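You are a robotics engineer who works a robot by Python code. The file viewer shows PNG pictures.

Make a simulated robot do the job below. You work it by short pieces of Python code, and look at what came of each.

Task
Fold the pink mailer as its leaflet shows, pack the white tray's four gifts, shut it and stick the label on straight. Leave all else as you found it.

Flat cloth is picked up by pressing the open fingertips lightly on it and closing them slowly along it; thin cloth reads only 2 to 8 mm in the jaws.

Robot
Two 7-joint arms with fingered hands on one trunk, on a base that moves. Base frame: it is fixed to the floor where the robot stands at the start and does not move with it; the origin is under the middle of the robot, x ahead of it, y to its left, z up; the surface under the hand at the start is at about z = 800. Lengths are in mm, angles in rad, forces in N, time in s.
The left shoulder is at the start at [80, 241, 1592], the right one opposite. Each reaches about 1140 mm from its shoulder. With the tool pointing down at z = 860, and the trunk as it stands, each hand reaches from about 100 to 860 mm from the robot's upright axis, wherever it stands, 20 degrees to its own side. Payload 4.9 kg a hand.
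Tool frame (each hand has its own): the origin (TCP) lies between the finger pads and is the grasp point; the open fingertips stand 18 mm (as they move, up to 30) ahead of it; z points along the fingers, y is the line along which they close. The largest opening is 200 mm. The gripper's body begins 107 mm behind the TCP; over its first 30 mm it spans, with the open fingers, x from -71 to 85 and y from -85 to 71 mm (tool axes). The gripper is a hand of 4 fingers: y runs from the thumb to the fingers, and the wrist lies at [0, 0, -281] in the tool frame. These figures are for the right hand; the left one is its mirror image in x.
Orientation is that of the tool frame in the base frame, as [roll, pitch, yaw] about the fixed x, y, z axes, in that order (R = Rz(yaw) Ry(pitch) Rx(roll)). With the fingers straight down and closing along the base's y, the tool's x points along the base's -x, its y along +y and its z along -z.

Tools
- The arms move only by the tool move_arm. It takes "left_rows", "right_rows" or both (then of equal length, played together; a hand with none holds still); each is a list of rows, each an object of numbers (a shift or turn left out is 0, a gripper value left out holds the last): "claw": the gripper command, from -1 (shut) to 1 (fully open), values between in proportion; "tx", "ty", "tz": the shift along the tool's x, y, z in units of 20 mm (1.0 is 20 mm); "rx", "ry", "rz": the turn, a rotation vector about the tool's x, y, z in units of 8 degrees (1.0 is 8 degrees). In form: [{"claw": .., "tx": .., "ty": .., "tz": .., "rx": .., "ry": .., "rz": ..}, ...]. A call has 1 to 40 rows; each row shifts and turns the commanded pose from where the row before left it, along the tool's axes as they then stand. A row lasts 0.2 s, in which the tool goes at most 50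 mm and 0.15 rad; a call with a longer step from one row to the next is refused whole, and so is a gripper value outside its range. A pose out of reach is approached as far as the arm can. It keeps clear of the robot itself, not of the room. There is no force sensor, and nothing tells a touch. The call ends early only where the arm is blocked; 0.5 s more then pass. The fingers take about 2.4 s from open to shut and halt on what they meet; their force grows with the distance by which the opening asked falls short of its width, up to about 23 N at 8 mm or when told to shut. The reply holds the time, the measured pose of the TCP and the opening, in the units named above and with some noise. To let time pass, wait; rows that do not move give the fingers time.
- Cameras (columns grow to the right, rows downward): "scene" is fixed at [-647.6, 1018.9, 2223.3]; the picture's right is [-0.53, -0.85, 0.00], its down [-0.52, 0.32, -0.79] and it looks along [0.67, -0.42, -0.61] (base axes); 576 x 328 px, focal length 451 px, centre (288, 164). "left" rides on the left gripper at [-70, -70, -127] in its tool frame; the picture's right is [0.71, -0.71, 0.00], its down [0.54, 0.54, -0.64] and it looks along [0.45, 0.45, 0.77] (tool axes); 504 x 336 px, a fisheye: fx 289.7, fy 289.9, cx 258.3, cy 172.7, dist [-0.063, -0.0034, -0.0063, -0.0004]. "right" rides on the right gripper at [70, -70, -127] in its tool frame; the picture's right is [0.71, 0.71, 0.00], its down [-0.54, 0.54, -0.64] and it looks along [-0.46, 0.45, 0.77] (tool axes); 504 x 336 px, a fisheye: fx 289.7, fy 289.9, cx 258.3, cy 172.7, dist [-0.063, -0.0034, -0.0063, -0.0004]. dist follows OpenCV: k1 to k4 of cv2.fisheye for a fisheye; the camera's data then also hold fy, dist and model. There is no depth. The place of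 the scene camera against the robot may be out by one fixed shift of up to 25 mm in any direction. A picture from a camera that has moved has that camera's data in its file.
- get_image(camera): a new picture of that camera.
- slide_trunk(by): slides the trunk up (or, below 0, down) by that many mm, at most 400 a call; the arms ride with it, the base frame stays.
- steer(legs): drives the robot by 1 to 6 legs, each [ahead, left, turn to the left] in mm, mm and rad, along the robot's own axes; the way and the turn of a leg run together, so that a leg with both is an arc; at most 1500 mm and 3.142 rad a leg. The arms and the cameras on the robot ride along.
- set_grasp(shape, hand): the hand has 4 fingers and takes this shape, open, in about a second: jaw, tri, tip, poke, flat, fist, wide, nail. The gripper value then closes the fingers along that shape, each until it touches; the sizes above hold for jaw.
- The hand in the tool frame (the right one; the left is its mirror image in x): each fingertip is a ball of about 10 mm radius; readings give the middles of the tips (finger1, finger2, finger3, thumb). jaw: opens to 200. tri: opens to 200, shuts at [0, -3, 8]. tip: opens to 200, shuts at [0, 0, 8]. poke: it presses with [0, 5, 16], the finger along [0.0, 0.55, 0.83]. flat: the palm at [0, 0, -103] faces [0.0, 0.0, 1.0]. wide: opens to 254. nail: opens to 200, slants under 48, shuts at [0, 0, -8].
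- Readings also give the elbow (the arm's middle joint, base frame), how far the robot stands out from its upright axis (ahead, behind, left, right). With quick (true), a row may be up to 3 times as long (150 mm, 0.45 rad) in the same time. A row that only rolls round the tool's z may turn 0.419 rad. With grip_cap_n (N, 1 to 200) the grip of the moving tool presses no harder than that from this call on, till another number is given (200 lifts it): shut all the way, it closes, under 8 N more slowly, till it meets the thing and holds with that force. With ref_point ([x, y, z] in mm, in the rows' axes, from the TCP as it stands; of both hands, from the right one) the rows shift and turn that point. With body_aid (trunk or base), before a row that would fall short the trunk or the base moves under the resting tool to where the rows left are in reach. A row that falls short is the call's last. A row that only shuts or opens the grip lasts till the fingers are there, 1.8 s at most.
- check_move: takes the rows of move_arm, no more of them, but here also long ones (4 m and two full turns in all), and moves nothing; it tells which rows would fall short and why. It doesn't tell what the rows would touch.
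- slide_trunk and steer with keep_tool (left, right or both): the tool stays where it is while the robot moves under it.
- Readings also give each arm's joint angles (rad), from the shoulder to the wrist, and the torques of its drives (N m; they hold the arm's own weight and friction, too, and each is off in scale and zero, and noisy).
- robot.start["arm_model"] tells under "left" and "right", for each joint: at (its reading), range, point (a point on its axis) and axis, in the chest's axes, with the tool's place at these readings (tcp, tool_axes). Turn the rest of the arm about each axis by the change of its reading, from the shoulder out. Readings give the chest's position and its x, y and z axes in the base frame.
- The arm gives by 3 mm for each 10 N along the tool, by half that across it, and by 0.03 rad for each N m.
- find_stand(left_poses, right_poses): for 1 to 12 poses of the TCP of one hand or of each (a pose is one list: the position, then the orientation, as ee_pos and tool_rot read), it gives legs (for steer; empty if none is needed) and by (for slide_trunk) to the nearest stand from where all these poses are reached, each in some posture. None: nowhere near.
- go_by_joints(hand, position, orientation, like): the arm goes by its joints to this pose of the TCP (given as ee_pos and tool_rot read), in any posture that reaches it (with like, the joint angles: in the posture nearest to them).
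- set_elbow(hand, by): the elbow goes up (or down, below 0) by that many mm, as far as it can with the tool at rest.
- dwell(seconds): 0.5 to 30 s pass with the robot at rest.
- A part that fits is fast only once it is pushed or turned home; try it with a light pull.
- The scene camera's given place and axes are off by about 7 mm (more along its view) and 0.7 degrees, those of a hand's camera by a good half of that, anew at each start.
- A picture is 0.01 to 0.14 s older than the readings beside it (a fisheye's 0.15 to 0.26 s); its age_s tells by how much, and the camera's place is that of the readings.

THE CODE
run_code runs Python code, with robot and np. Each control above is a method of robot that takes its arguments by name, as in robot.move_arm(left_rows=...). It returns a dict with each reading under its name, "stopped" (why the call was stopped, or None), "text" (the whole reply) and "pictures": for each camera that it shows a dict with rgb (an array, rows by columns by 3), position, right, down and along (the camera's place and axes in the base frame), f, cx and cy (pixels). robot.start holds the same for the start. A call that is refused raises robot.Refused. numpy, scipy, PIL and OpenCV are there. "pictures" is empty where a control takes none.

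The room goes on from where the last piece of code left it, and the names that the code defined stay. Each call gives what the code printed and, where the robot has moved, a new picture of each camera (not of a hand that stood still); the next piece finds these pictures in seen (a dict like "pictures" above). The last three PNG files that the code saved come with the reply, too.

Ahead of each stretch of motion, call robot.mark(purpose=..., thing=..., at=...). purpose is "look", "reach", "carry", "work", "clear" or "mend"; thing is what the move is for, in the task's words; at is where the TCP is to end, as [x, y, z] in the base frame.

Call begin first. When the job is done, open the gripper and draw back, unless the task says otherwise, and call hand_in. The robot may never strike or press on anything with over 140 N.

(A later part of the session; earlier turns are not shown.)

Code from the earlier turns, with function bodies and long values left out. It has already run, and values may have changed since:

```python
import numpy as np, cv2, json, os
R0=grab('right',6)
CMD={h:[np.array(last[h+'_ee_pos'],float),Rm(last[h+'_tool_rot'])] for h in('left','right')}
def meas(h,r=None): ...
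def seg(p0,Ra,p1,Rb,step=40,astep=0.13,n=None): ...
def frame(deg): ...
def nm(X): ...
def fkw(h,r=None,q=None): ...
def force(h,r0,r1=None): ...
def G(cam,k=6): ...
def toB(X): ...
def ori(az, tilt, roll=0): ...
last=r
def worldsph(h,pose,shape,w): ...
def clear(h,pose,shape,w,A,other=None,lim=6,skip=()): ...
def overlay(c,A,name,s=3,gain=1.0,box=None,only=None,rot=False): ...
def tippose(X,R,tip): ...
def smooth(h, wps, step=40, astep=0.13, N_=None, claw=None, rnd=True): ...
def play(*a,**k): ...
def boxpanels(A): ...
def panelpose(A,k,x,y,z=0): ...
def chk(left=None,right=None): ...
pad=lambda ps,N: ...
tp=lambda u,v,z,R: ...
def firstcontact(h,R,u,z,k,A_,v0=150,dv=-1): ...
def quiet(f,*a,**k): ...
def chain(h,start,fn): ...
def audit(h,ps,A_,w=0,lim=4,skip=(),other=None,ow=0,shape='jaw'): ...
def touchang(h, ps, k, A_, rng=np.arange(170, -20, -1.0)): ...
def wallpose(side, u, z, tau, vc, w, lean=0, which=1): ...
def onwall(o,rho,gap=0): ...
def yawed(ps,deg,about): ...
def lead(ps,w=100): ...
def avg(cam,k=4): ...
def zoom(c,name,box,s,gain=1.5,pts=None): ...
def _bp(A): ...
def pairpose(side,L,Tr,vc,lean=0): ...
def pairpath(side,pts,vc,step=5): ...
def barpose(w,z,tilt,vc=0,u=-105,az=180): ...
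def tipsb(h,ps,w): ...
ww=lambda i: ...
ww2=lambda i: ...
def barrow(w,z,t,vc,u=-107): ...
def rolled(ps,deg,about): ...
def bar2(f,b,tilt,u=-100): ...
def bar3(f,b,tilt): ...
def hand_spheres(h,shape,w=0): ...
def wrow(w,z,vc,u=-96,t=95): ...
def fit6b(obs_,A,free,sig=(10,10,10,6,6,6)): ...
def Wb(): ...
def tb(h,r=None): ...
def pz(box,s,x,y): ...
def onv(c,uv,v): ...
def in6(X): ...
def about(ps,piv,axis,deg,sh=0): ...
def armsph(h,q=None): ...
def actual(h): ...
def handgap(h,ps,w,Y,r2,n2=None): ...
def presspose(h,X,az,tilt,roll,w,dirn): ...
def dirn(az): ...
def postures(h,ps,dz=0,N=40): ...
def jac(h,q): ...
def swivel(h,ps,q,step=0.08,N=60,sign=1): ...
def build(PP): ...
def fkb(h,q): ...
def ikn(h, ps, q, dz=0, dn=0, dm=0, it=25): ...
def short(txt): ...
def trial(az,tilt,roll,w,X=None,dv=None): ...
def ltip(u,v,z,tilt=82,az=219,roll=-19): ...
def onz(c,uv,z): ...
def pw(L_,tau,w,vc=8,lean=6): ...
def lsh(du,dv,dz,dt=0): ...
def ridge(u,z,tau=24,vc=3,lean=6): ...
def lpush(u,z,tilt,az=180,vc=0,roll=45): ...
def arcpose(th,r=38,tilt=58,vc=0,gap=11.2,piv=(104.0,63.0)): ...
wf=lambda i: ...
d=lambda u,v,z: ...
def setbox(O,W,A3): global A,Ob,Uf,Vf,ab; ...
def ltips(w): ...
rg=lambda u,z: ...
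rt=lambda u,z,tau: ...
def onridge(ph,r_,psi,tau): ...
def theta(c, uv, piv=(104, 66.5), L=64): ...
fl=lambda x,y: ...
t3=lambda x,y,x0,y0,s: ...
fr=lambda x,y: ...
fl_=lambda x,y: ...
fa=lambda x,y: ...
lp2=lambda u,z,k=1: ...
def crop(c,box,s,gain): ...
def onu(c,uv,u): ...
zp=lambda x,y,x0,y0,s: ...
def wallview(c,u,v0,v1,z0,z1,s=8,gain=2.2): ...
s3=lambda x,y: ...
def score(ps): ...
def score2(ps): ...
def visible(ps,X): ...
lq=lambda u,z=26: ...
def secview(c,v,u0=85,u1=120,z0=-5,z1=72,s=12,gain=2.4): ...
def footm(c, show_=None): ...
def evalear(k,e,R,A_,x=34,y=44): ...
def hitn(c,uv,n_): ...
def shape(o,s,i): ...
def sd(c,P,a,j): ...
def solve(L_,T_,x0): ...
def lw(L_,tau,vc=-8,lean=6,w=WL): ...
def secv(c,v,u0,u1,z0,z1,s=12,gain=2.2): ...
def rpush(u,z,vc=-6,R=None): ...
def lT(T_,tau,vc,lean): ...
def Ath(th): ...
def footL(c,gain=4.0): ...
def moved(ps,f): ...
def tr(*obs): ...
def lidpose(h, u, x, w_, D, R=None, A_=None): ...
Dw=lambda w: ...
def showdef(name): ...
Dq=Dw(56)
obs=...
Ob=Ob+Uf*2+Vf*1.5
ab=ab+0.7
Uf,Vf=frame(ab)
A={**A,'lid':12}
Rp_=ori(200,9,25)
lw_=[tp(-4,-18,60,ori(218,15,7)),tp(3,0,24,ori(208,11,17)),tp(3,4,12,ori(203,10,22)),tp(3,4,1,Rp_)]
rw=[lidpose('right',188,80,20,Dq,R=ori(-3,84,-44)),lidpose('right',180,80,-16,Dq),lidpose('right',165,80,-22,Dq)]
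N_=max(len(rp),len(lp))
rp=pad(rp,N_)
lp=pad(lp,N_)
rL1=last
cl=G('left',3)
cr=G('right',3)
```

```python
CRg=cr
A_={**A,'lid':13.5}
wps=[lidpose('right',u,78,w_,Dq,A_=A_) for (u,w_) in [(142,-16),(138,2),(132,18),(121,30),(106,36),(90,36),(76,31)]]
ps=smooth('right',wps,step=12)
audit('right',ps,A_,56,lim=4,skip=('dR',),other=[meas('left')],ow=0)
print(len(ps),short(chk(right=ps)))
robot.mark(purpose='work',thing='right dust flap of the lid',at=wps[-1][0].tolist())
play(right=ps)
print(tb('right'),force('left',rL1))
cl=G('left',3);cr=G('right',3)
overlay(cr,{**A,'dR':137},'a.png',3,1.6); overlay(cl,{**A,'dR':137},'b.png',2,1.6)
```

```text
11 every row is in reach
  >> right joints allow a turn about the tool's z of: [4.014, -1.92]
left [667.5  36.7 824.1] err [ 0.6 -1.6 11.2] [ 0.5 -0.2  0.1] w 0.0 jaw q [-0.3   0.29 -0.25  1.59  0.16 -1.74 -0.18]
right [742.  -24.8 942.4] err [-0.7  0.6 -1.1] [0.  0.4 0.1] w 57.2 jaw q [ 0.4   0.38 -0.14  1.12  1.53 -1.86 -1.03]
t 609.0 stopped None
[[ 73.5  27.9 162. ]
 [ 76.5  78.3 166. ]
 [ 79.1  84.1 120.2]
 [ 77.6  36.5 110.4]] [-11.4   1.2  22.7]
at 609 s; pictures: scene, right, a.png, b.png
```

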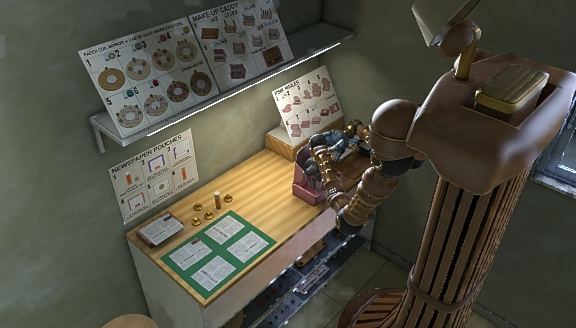

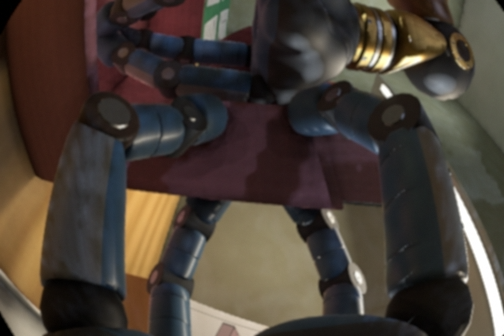

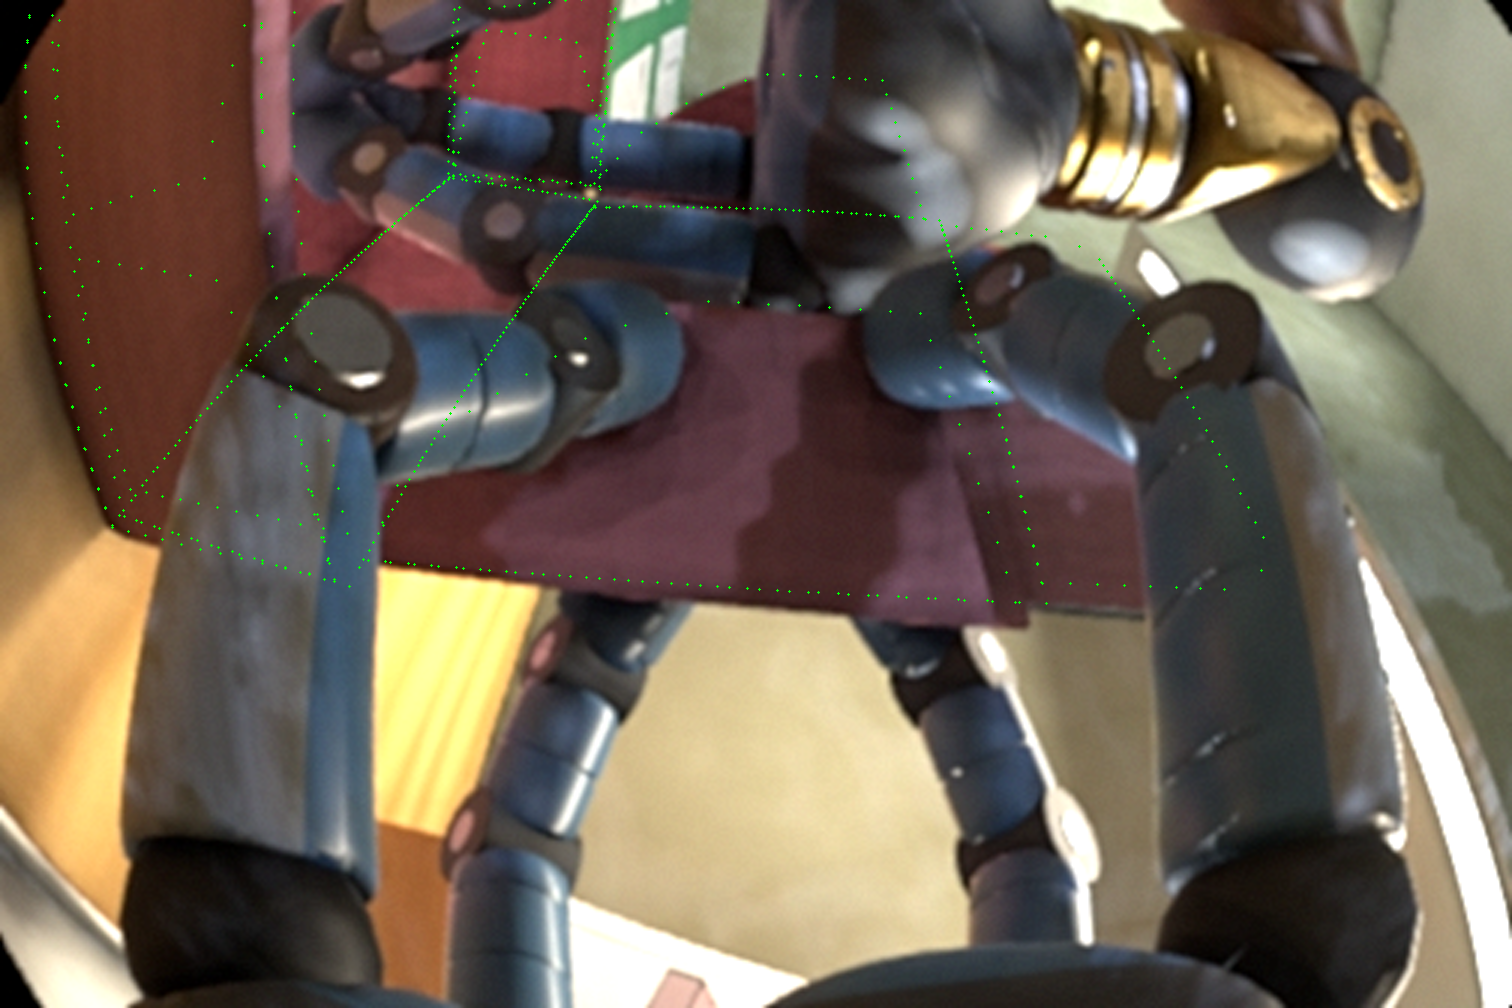

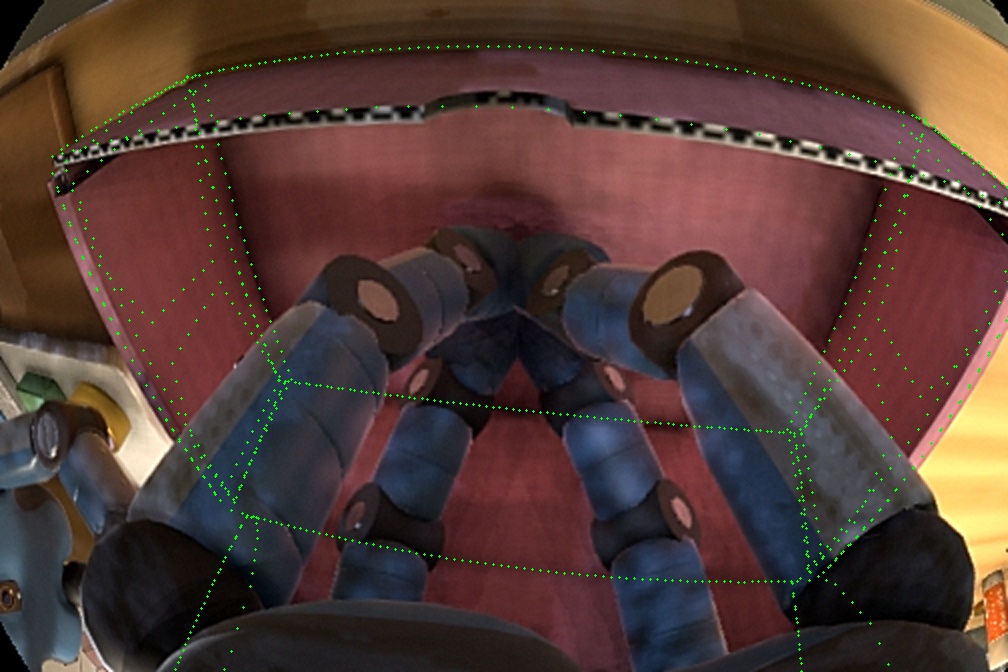

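```python
goal=lidpose('right',66,78,2+Dw(26)/2,Dw(26))
ps=seg(*CMD['right'],*goal,n=3); ps[0]=ps[0]+(26/100-1,); ps=pad(ps,6)
print(handgap('right',goal,26,*actual('left')))
robot.mark(purpose='work',thing='right dust flap of the lid',at=goal[0].tolist())
play(right=ps)
print(tb('right'),force('left',rL1))
cr=G('right',3)
overlay(cr,{**A,'dR':168},'a.png',3,1.6)
```

```text
(15, 'f1tip', 'palm')
  >> right joints allow a turn about the tool's z of: [4.014, -1.92]
left [667.5  36.7 824.1] err [ 0.6 -1.6 11.2] [ 0.5 -0.2  0.1] w 0.0 jaw q [-0.3   0.29 -0.25  1.59  0.16 -1.74 -0.18]
right [743.9 -14.6 943.9] err [ 0.   0.  -0.2] [-0.  -0.1  0.1] w 38.6 jaw q [ 0.39  0.38 -0.15  1.12  1.53 -1.84 -1.01]
t 611.0 stopped None
[[ 68.8  46.  153.7]
 [ 69.8  74.2 155.7]
 [ 72.7  77.  129.4]
 [ 71.5  50.4 123.5]] [-12.8   0.   24.1]
at 611 s; pictures: scene, right, a.png
```

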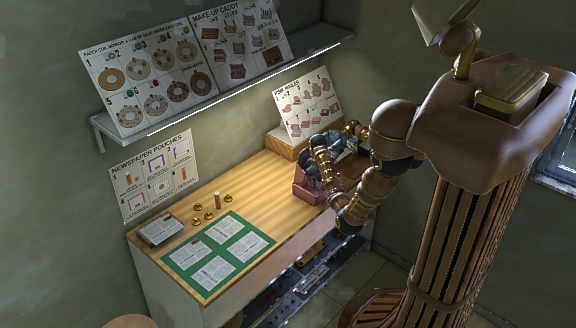

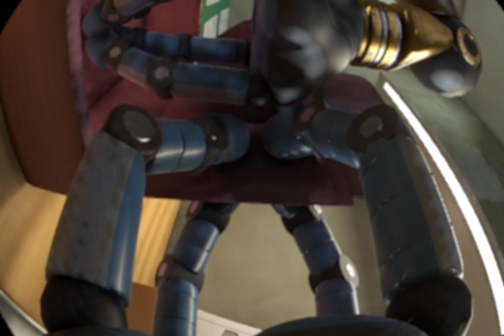

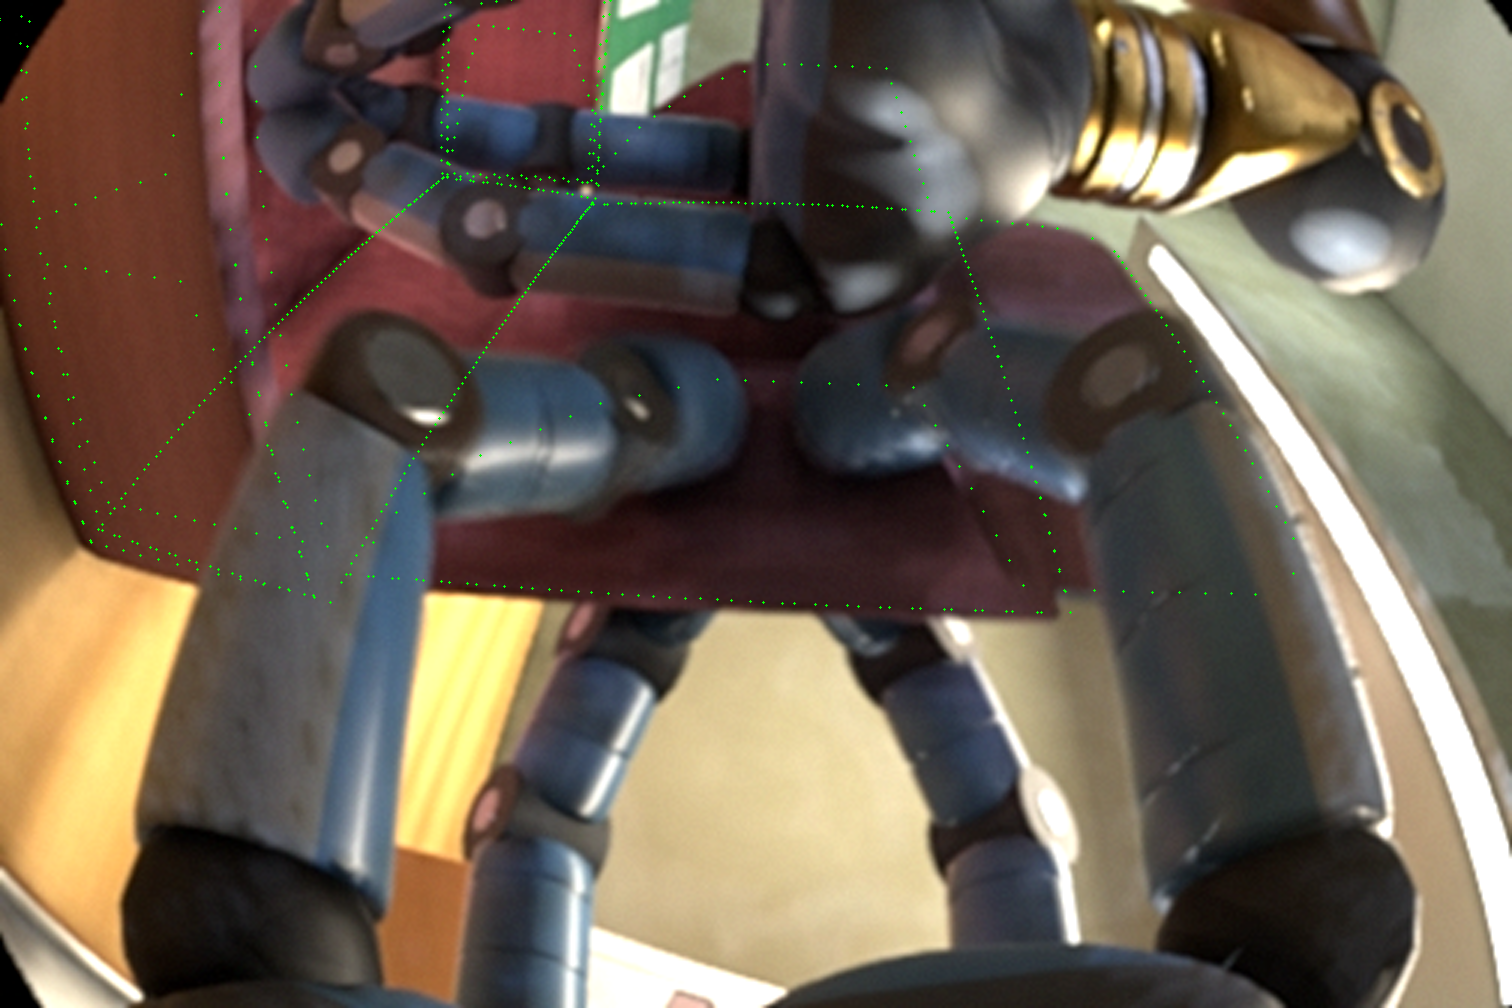

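```python
A={**A,'dR':92}
def chainA(phi,th): return {**A,'lid':phi+90-A['B'],'tuck':th}
def tuckpt(phi,th,u,xt,z=-1.2): return panelpose(chainA(phi,th),'tuck',u,xt,z)[0]
def fo(t): return ori(-90,t,45)
UT=22; XT=45
pin=tippose(tuckpt(7,0,UT,XT),fo(24),[0,0,9])
rw=[lidpose('right',u,78,w_,Dq) for (u,w_) in [(75,31),(90,36),(112,37)]]+[tp(138,48,165,ori(-2,80,-43)),tp(138,48,215,ori(-12,58,-33)),tp(88,50,243,ori(-40,34,-5)),pin]
rp=[(CMD['right'][0],CMD['right'][1],56/100-1)]+smooth('right',rw,step=20)
Lg=tp(3,4,1,ori(232,21,-7))
lp=[tuple(CMD['left'])]*5+seg(*CMD['left'],*Lg,n=6); N_=len(rp); lp=pad(lp,N_)
lpa=[(q[0]+[0,0,11],q[1]) for q in lp]
audit('right',rp[3:],A,56,lim=5,other=lpa[3:],ow=0); print('L',clear('left',lpa[-1],'jaw',0,A,lim=12,skip=('base','table')))
print(N_,short(chk(left=lp,right=rp)))
kp=[(7,0,24),(0,20,24),(-20,45,26),(-40,68,28),(-65,95,30)]
for phi,th,t in kp:
    q=tippose(tuckpt(phi,th,UT,XT),fo(t),[0,0,9]); print(phi,th,toB(q[0]).round(),clear('right',q,'jaw',12,chainA(phi,th),other=('left',lpa[-1],'jaw',0),lim=25,skip=('tuck',)))
print(fkw('left',last)[2].round())
```

```text
right 12 [ 44.  48. 248.] [('HAND wrist', 'f1p', 14)]
   right 13 [ 22.  49. 245.] [('HAND wrist', 'f1p', -3)]
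L [('dL', 'palm', 11)]
17 every row is in reach
7 0 [ 22.  49. 245.] [('HAND wrist', 'f1p', 8)]
0 20 [ 22.  55. 244.] [('HAND wrist', 'f1p', 12)]
-20 45 [ 22.  96. 235.] [('HAND wrist', 'cam', 15)]
-40 68 [ 22. 132. 211.] [('HAND wrist', 'cam', 24)]
-65 95 [ 22. 165. 166.] [('HAND palm', 'cam', 16)]
[[  81.  205. 1546.]
 [  81.  206. 1435.]
 [ 120.  204. 1307.]
 [ 248.  189. 1019.]
 [ 381.  150. 1019.]
 [ 636.   69. 1103.]
 [ 643.   61. 1034.]]
at 611 s; pictures: scene
```

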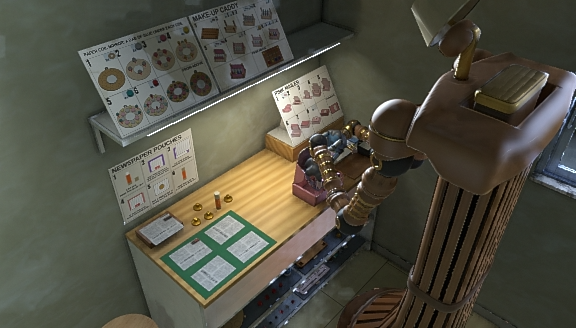

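```python
for az,t in [(232,21),(235,26),(240,26),(245,24),(232,30)]:
    La=tp(4,5,12,ori(az,t,225-az)); c=clear('left',La,'jaw',0,A,lim=14,skip=('base','table'))
    Y=worldsph('left',La,'jaw',0); out=[]
    for UT in (25,38):
        g=[handgap('right',tippose(tuckpt(phi,th,UT,XT),fo(t_),[0,0,9]),12,*Y)[0] for phi,th,t_ in kp]+[handgap('right',tippose(tuckpt(7,0,UT,XT),fo(24),[0,0,9]),56,*Y)[0]]
        out.append(g)
    print(az,t,c,out,short(chk(left=seg(*CMD['left'],*tp(3,4,1,ori(az,t,225-az)),n=6))))
```

```text
232 21 [('dL', 'palm', 12), ('F', 'thp', 14)] [[9, 13, 17, 25, 17, -2], [17, 21, 29, 36, 23, 6]] every row is in reach
235 26 [('F', 'thp', 6), ('F', 'f1p', 11)] [[34, 33, 35, 46, 26, 22], [42, 44, 46, 56, 32, 29]] every row is in reach
240 26 [('F', 'thp', 4), ('F', 'f1p', 9)] [[26, 25, 29, 43, 25, 23], [37, 37, 40, 52, 31, 29]] every row is in reach
245 24 [('F', 'thp', 7), ('F', 'f1p', 10)] [[12, 11, 15, 30, 21, 12], [23, 22, 26, 40, 26, 19]] every row is in reach
232 30 [('F', 'thp', 1), ('F', 'f1p', 8), ('dL', 'palm', 13)] [[53, 53, 56, 66, 35, 40], [62, 64, 67, 76, 43, 45]] every row is in reach
at 611 s; pictures: scene
```

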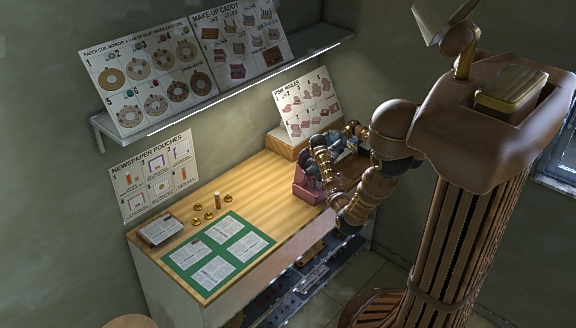

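```python
UT=25
pin=tippose(tuckpt(7,0,UT,XT),fo(24),[0,0,9]); rw[-1]=pin
rp=[(CMD['right'][0],CMD['right'][1],56/100-1)]+smooth('right',rw,step=20)
Lg=tp(3,4,2,ori(232,25,-7))
lp=[tuple(CMD['left'])]*5+seg(*CMD['left'],*Lg,n=6); N_=len(rp); lp=pad(lp,N_)
lpa=[(q[0]+[0,0,11],q[1]) for q in lp]
b1=audit('right',rp[3:],A,56,lim=5,other=lpa[3:],ow=0); txt=short(chk(left=lp,right=rp)); print(N_,txt)
if not b1 and 'every' in txt:
    robot.mark(purpose='reach',thing='tuck flap of the lid',at=pin[0].tolist())
    play(left=lp,right=rp)
    print(tb('right'),tb('left'),force('left',rL1))
    cl=G('left',3);cr=G('right',3);cs=G('scene',4)
    overlay(cr,A,'a.png',3,1.6); overlay(cl,A,'b.png',2,1.6); overlay(cs,A,'c.png',6,1.2,box=(250,90,400,220))
```

```text
17 every row is in reach
  >> left joints allow a turn about the tool's z of: [2.793, -3.142]
  >> right joints allow a turn about the tool's z of: [3.316, -4.189]
left [663.2  38.4 824.4] err [-1.  -0.2 11.2] [-0.1  0.3 -0.6] w 0.0 jaw q [-0.28  0.09 -0.25  1.79  0.07 -1.45 -0.22]
right [ 715.1   30.4 1047.7] err [-2.2  1.7 -0.6] [ 0.1 -0.1  0.1] w 57.1 jaw q [ 0.38  0.41 -0.82  2.12  0.14 -2.01 -0.27]
t 616.2 stopped None
[[ -4.5  26.8 226.4]
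 [ -4.2  75.3 247.6]
 [ 49.6  75.9 248.2]
 [ 49.2  25.7 226.5]] [[11.2 -1.  13. ]
 [10.9  9.6 17.3]
 [-2.3 11.6 13.3]
 [-1.6 -1.  12.1]] [-7.7  1.7 20.8]
at 616 s; pictures: scene, right, left, a.png, b.png, c.png
```

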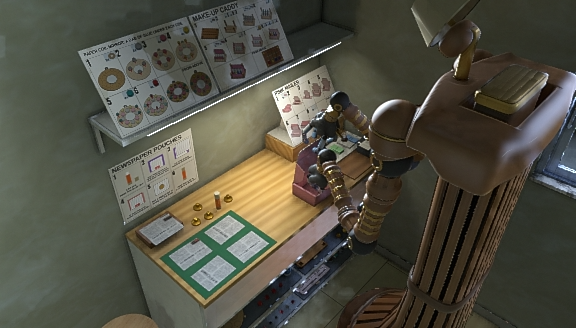

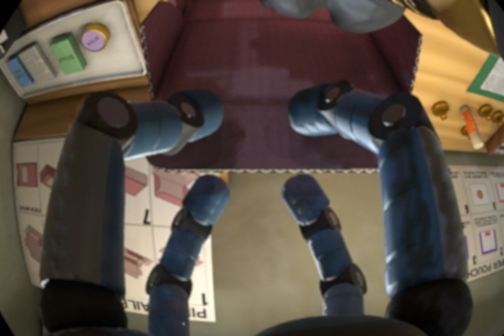

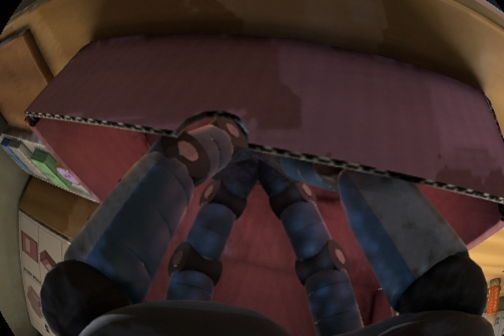

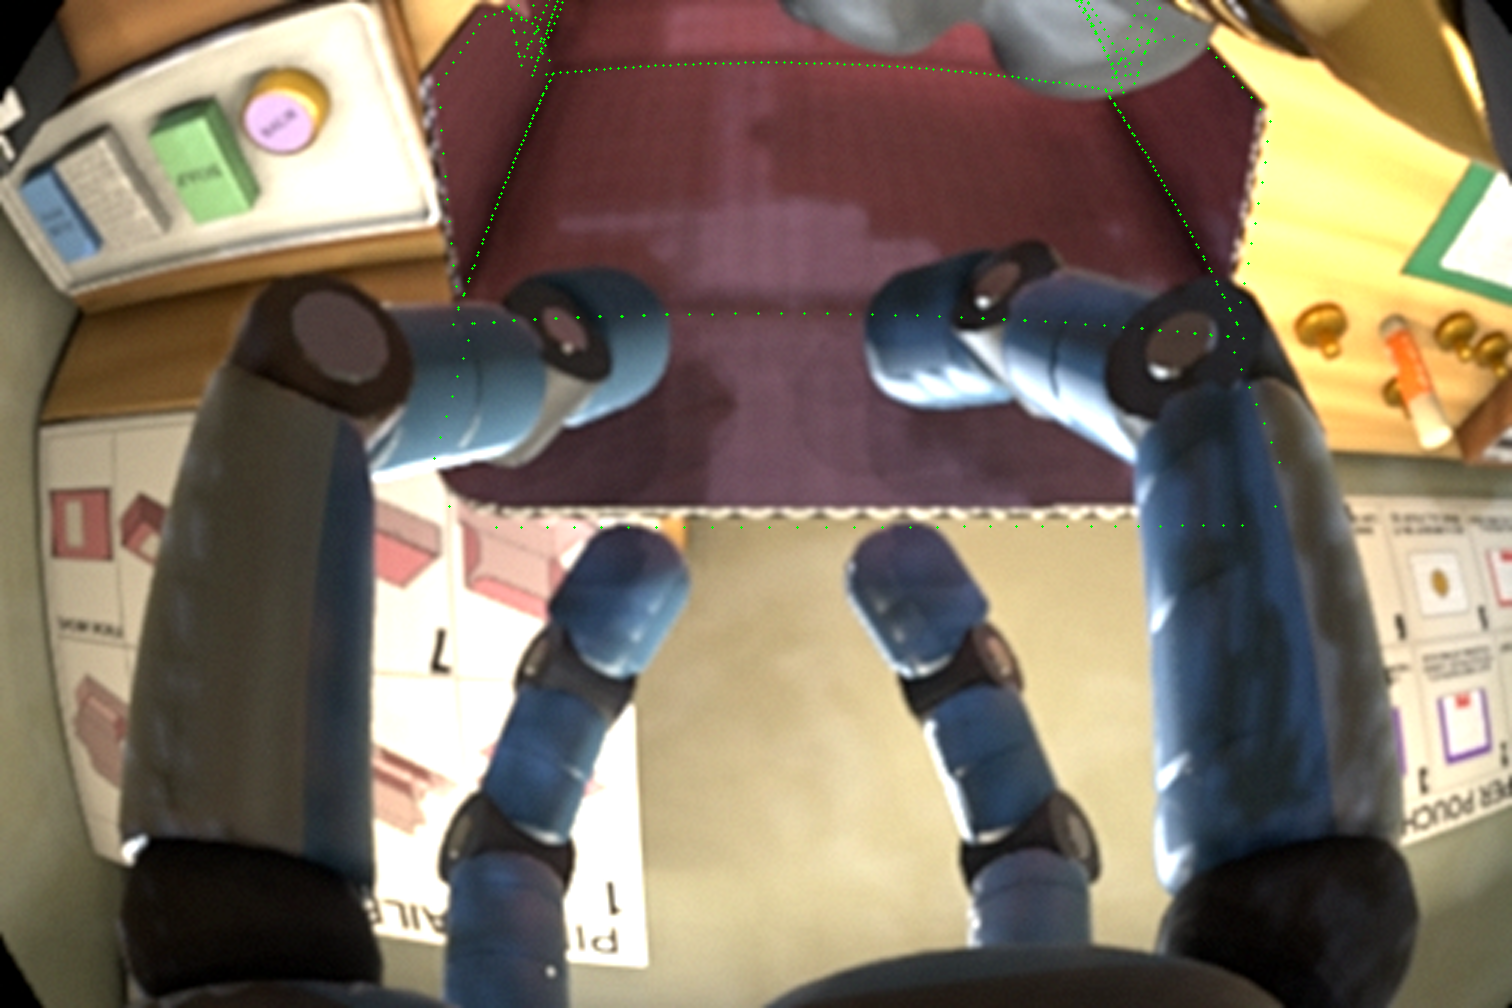

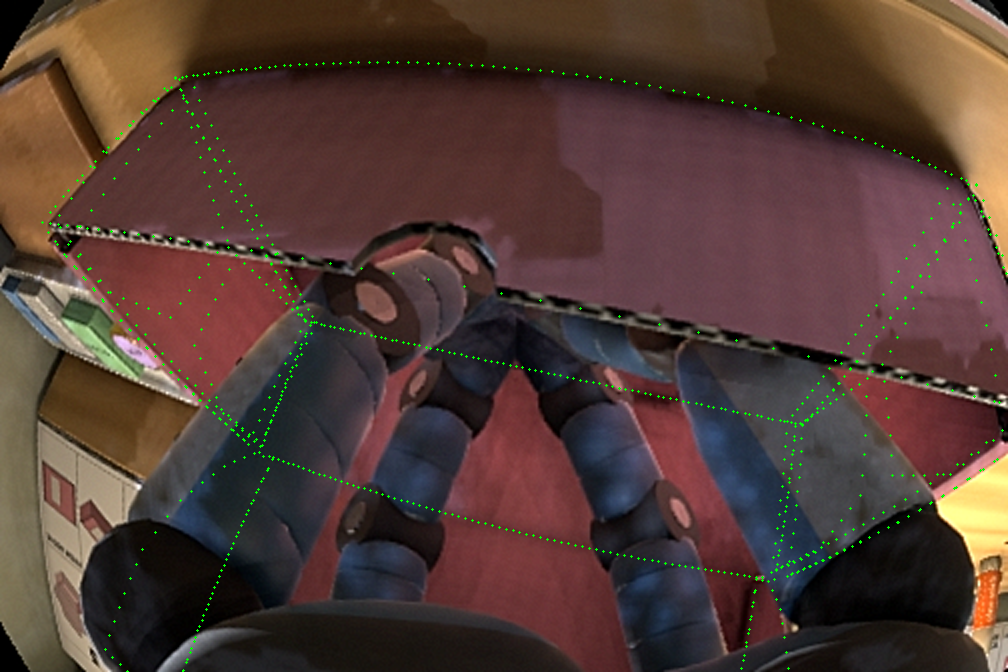

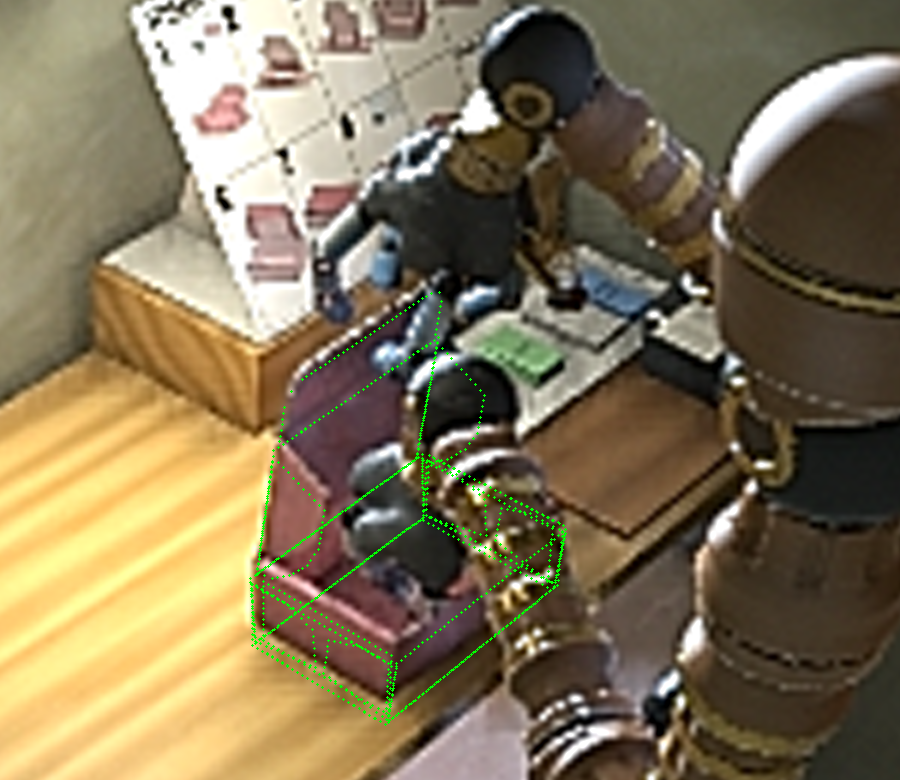

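```python
CRt=cr; CSt=cs; XT=39
def tk(phi,th,t): return tippose(tuckpt(phi,th,UT,XT),fo(t),[0,0,9])
g0=tk(8,0,24)
ps=seg(*CMD['right'],*g0,n=2); ps[0]=ps[0]+(-1,); ps=pad(ps,6)
ps+=chain('right',g0,lambda:smooth('right',[tk(6,12,26),tk(0,24,28),tk(-8,36,28)],N_=5))
robot.mark(purpose='work',thing='tuck flap of the lid',at=ps[-1][0].tolist())
rR1=last
play(right=ps)
print(tb('right'),force('right',rR1),force('left',rL1))
cl=G('left',3);cr=G('right',3);cs=G('scene',4); A_=chainA(-8,36)
overlay(cr,A_,'a.png',3,1.6); overlay(cs,A_,'c.png',6,1.2,box=(250,90,400,220))
```

```text
>> right joints allow a turn about the tool's z of: [3.491, -4.363]
left [663.3  38.4 824.4] err [-0.9 -0.2 11.2] [-0.1  0.3 -0.6] w 0.0 jaw q [-0.28  0.09 -0.25  1.79  0.07 -1.45 -0.22]
right [ 735.2   35.5 1038. ] err [-1.7  1.1  0.1] [-0.2  0.5  0.3] w 9.9 jaw q [ 0.39  0.39 -0.84  2.1   0.1  -1.92 -0.3 ]
t 619.0 stopped None
[[ 17.6  61.2 224.9]
 [ 15.4  78.2 232.7]
 [ 31.   78.8 233.2]
 [ 32.1  63.2 226.5]] [-1.9 -1.3  5.4] [-7.5  2.5 20.3]
at 619 s; pictures: scene, right, a.png, c.png
```

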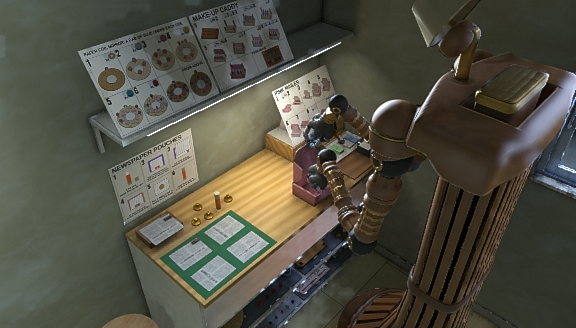

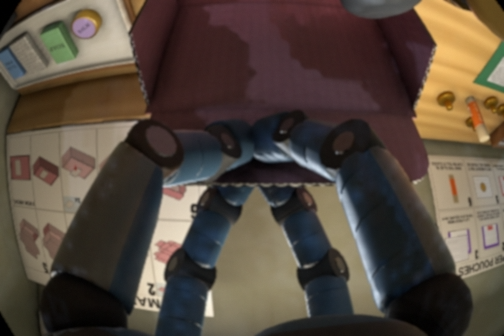

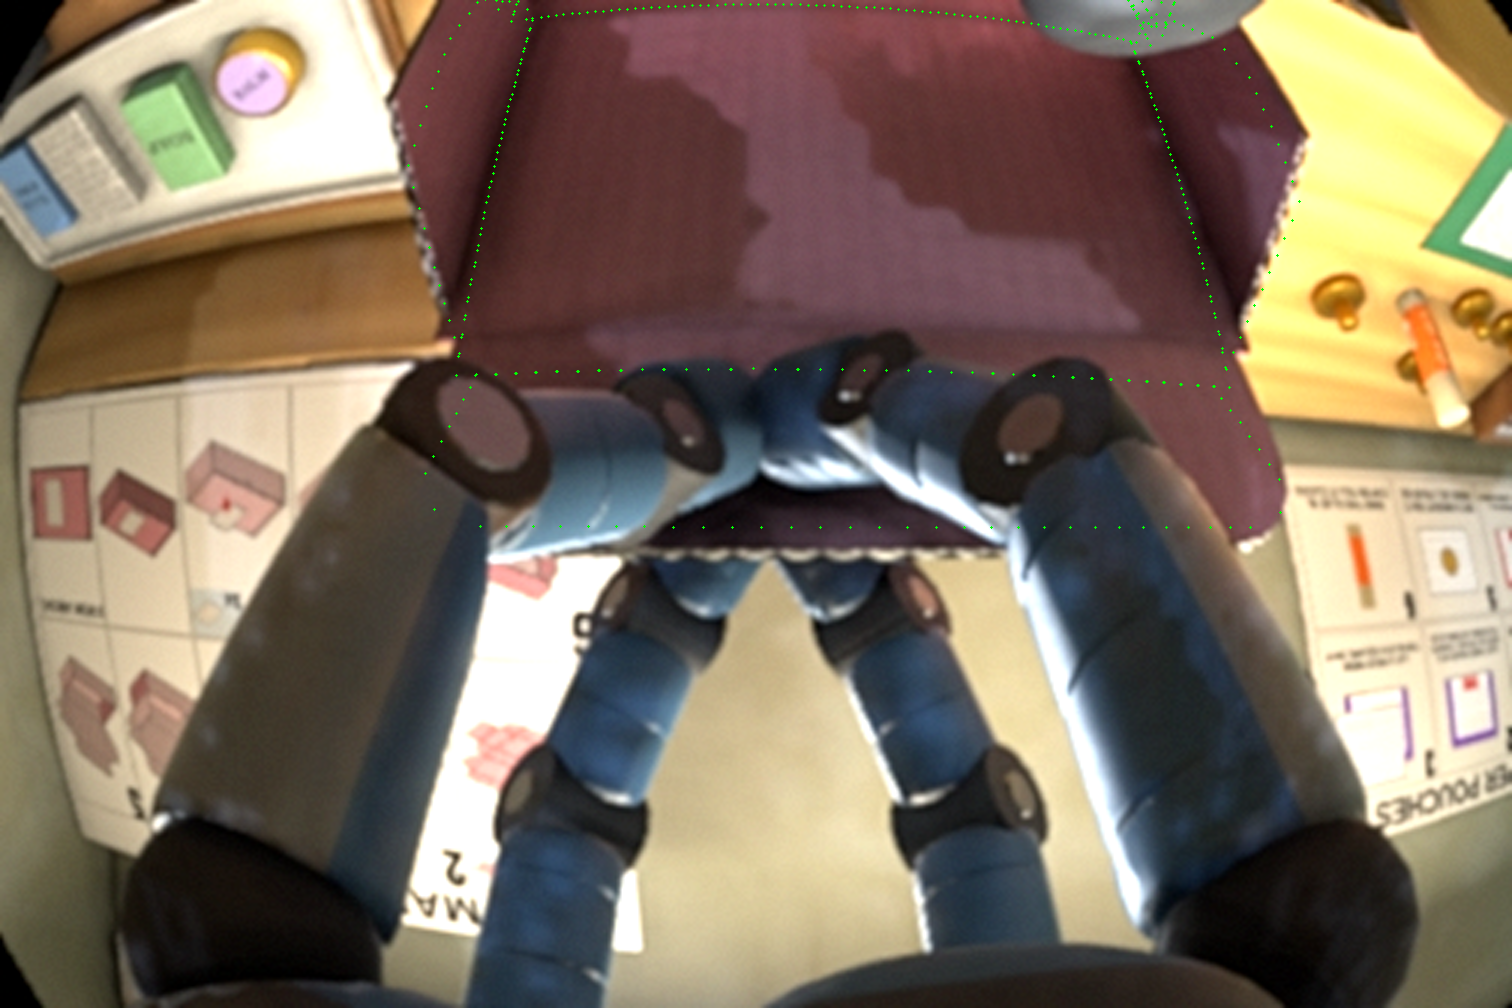

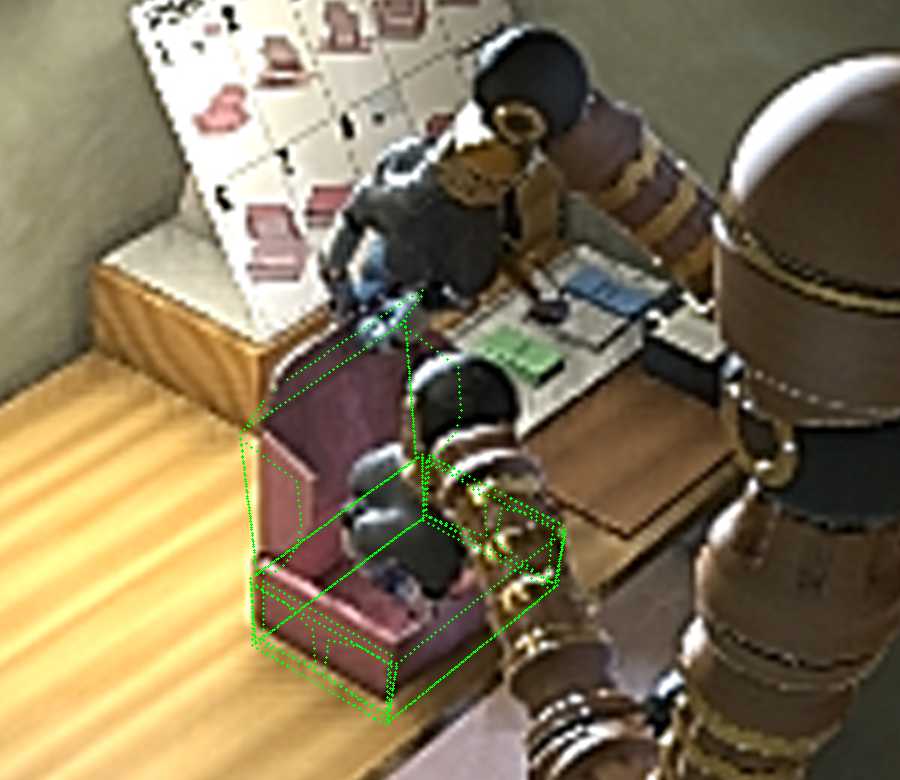

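```python
def fitchain(c,obs,phi,th):
    O,W,A3=fit6b([(c,)+o for o in obs],chainA(phi,th),['lid','tuck','dL','dR'],sig=(1.5,1.5,2,.1,.1,.7))
    return O,W,A3
O,W,A3=fit6b([(CRt,('dR',-103,53),(425,85)),(CRt,('dL',103,53),(1265,105)),(CRt,('tuck',76,57),(480,512)),(CRt,('lid',98.5,0),(548,76)),(CRt,('lid',-98.5,0),(1108,97))],A,['lid','dL','dR'],sig=(1.5,1.5,2,.1,.1,.7))
O,W,A3=fitchain(cr,[(('dR',-103,53),(392,102)),(('dL',103,53),(1305,135)),(('lid',98.5,130),(450,348)),(('lid',-98.5,130),(1247,350)),(('tuck',-76,57),(1250,548)),(('lid',98.5,0),(528,20))],-2,15)
M=boxpanels(A3)['tuck'][0]; tips=tb('right')-toB(O); print(((tips-M[:3,3])@M[:3,:3]).round(1))
```

```text
d [0.6 0.9 1.9 0.  0.  0.1] {'lid': 14.0, 'dL': 92.0, 'dR': 88.2} rms 1.17 [-0.5, -2.4, -0.1, 0.5, 0.8, 1.5, 1.0, 0.9, -1.2, -1.3]
d [ 1.5  0.5 -2.5 -0.  -0.1  0.7] {'lid': 3.2, 'tuck': 13.2, 'dL': 90.2, 'dR': 89.4} rms 1.03 [0.2, 0.8, -0.2, 0.6, -2.3, -1.0, 1.0, 0.8, -0.1, -0.0, 1.8, -0.6]
[[16.1 36.8  9.4]
 [13.9 41.1 -8.8]
 [29.5 41.5 -9.5]
 [30.6 38.   7.1]]
at 619 s; pictures: none, as the robot has not moved
```

```python
def tk(phi,th,t):
    q=tippose(tuckpt(phi,th,UT,XT),fo(t),[0,0,9]); return (q[0]+[0,0,-2.5],q[1])
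kp=[(-10,38,29),(-24,52,30),(-42,70,30),(-62,90,30)]
ps=smooth('right',[tk(*k) for k in kp],step=12)
Y=actual('left'); print([handgap('right',q,10,*Y)[0] for q in ps],short(chk(right=ps)))
print(clear('right',ps[-1],'jaw',10,chainA(-62,90),lim=25,skip=('tuck',)))
robot.mark(purpose='work',thing='tuck flap of the lid',at=ps[-1][0].tolist())
play(right=ps)
print(tb('right'),force('right',rR1),force('left',rL1))
cl=G('left',3);cr=G('right',3);cs=G('scene',4); A_=chainA(-62,90)
overlay(cr,A_,'a.png',3,1.6); overlay(cl,A_,'b.png',2,1.6); overlay(cs,A_,'c.png',6,1.2,box=(250,90,400,220))
```

```text
[26, 27, 30, 33, 37, 42, 45, 43, 36, 30, 24] every row is in reach
[]
  >> right joints allow a turn about the tool's z of: [3.665, -4.189]
left [663.3  38.4 824.4] err [-0.9 -0.2 11.2] [-0.1  0.3 -0.6] w 0.0 jaw q [-0.28  0.09 -0.25  1.79  0.07 -1.45 -0.22]
right [829.   62.7 968.8] err [-0.5  1.4  1.2] [ 0.3 -0.2  0.1] w 10.4 jaw q [ 0.35  0.45 -0.8   1.78  0.1  -1.61 -0.31]
t 621.6 stopped None
[[ 16.3 162.  155.8]
 [ 15.5 176.  164. ]
 [ 29.6 175.9 163.6]
 [ 32.1 161.3 157. ]] [3.3 2.4 0.6] [-7.   1.7 20.7]
at 622 s; pictures: scene, right, a.png, b.png, c.png
```

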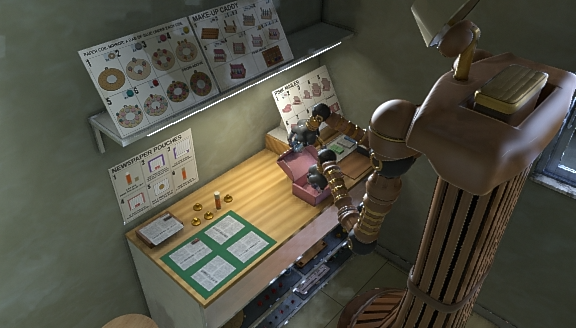

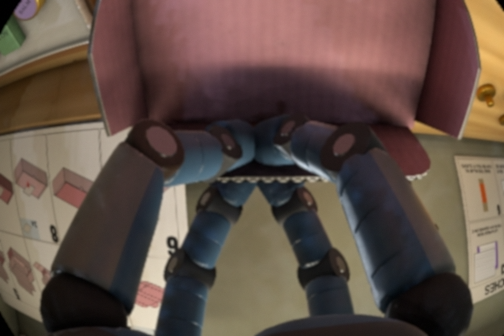

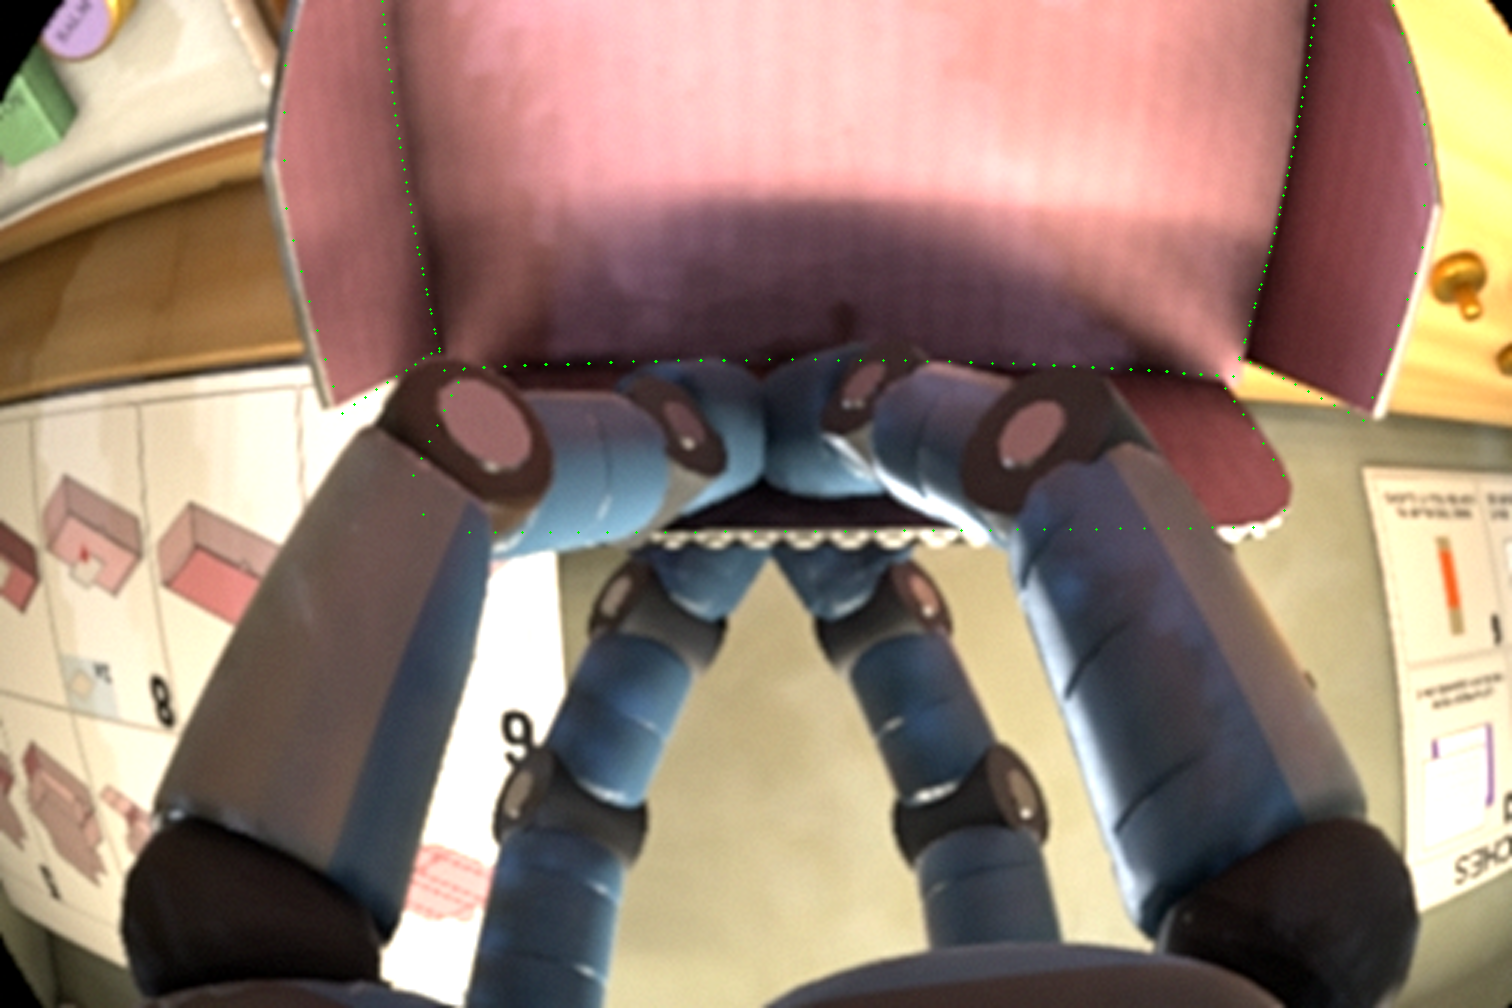

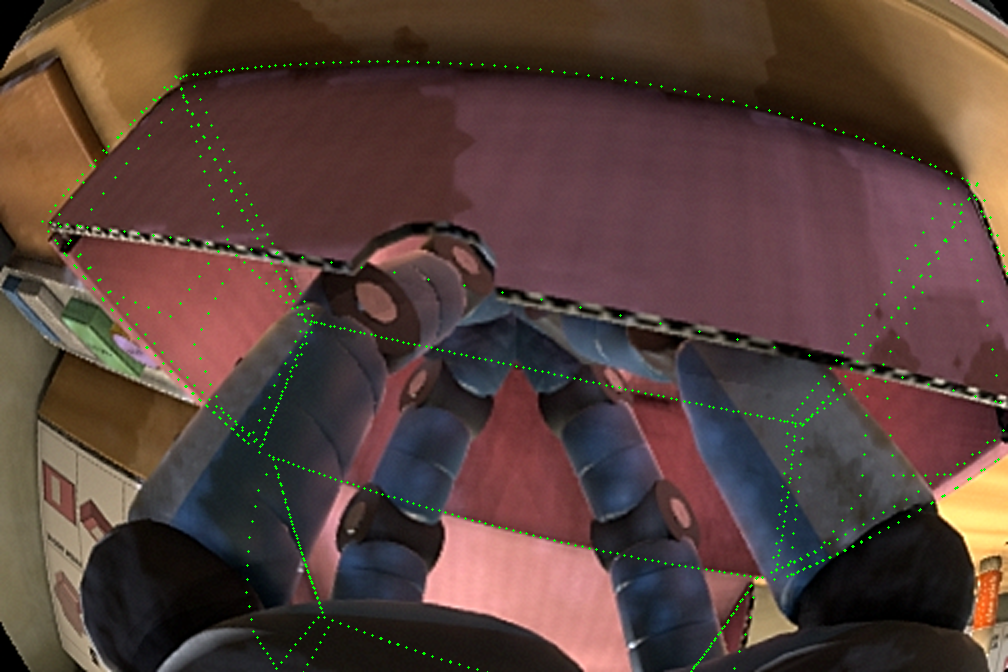

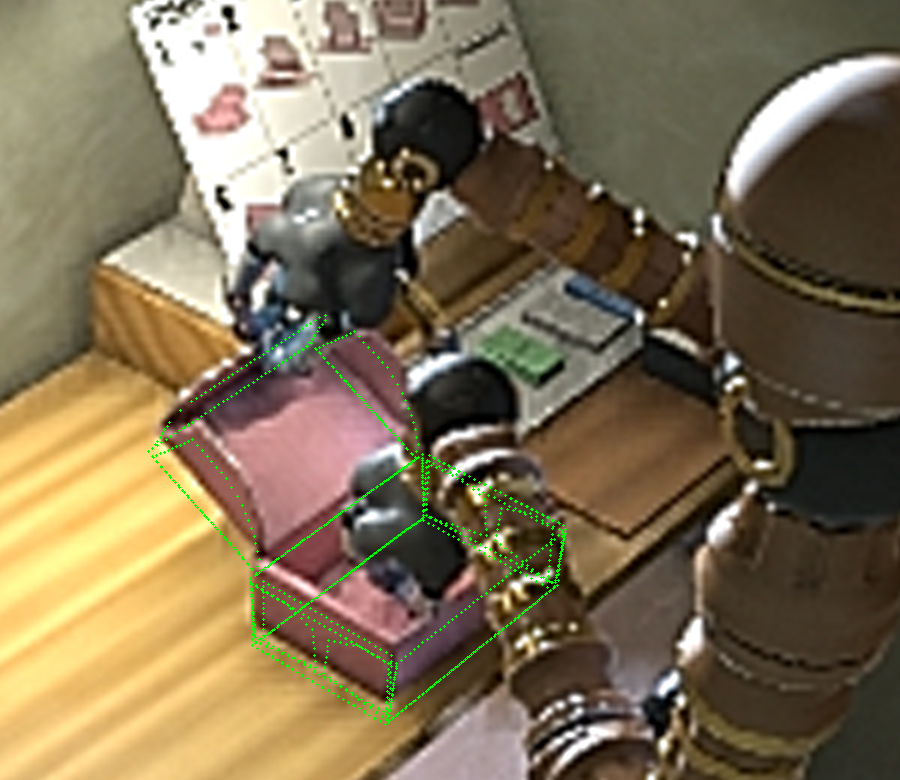

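```python
zoom(CRt,'a.png',(0,0,160,110),9,1.0)
zoom(CSt,'b.png',(315,120,385,185),16,1.1)
print([k for k in ('R0','R1','R2','C0r','CA','CB','CC','S0') if k in globals()])
c=R0; print(nm(c['position']).round(),c['along'])
zoom(R0,'c.png',(0,0,504,336),3,1.2)
```

```text
['R0', 'R1', 'R2', 'C0r', 'CA', 'CB', 'CC', 'S0']
[ 513. -413. 1119.] [ 0.4543  0.4542 -0.7664]
at 622 s; pictures: a.png, b.png, c.png
```

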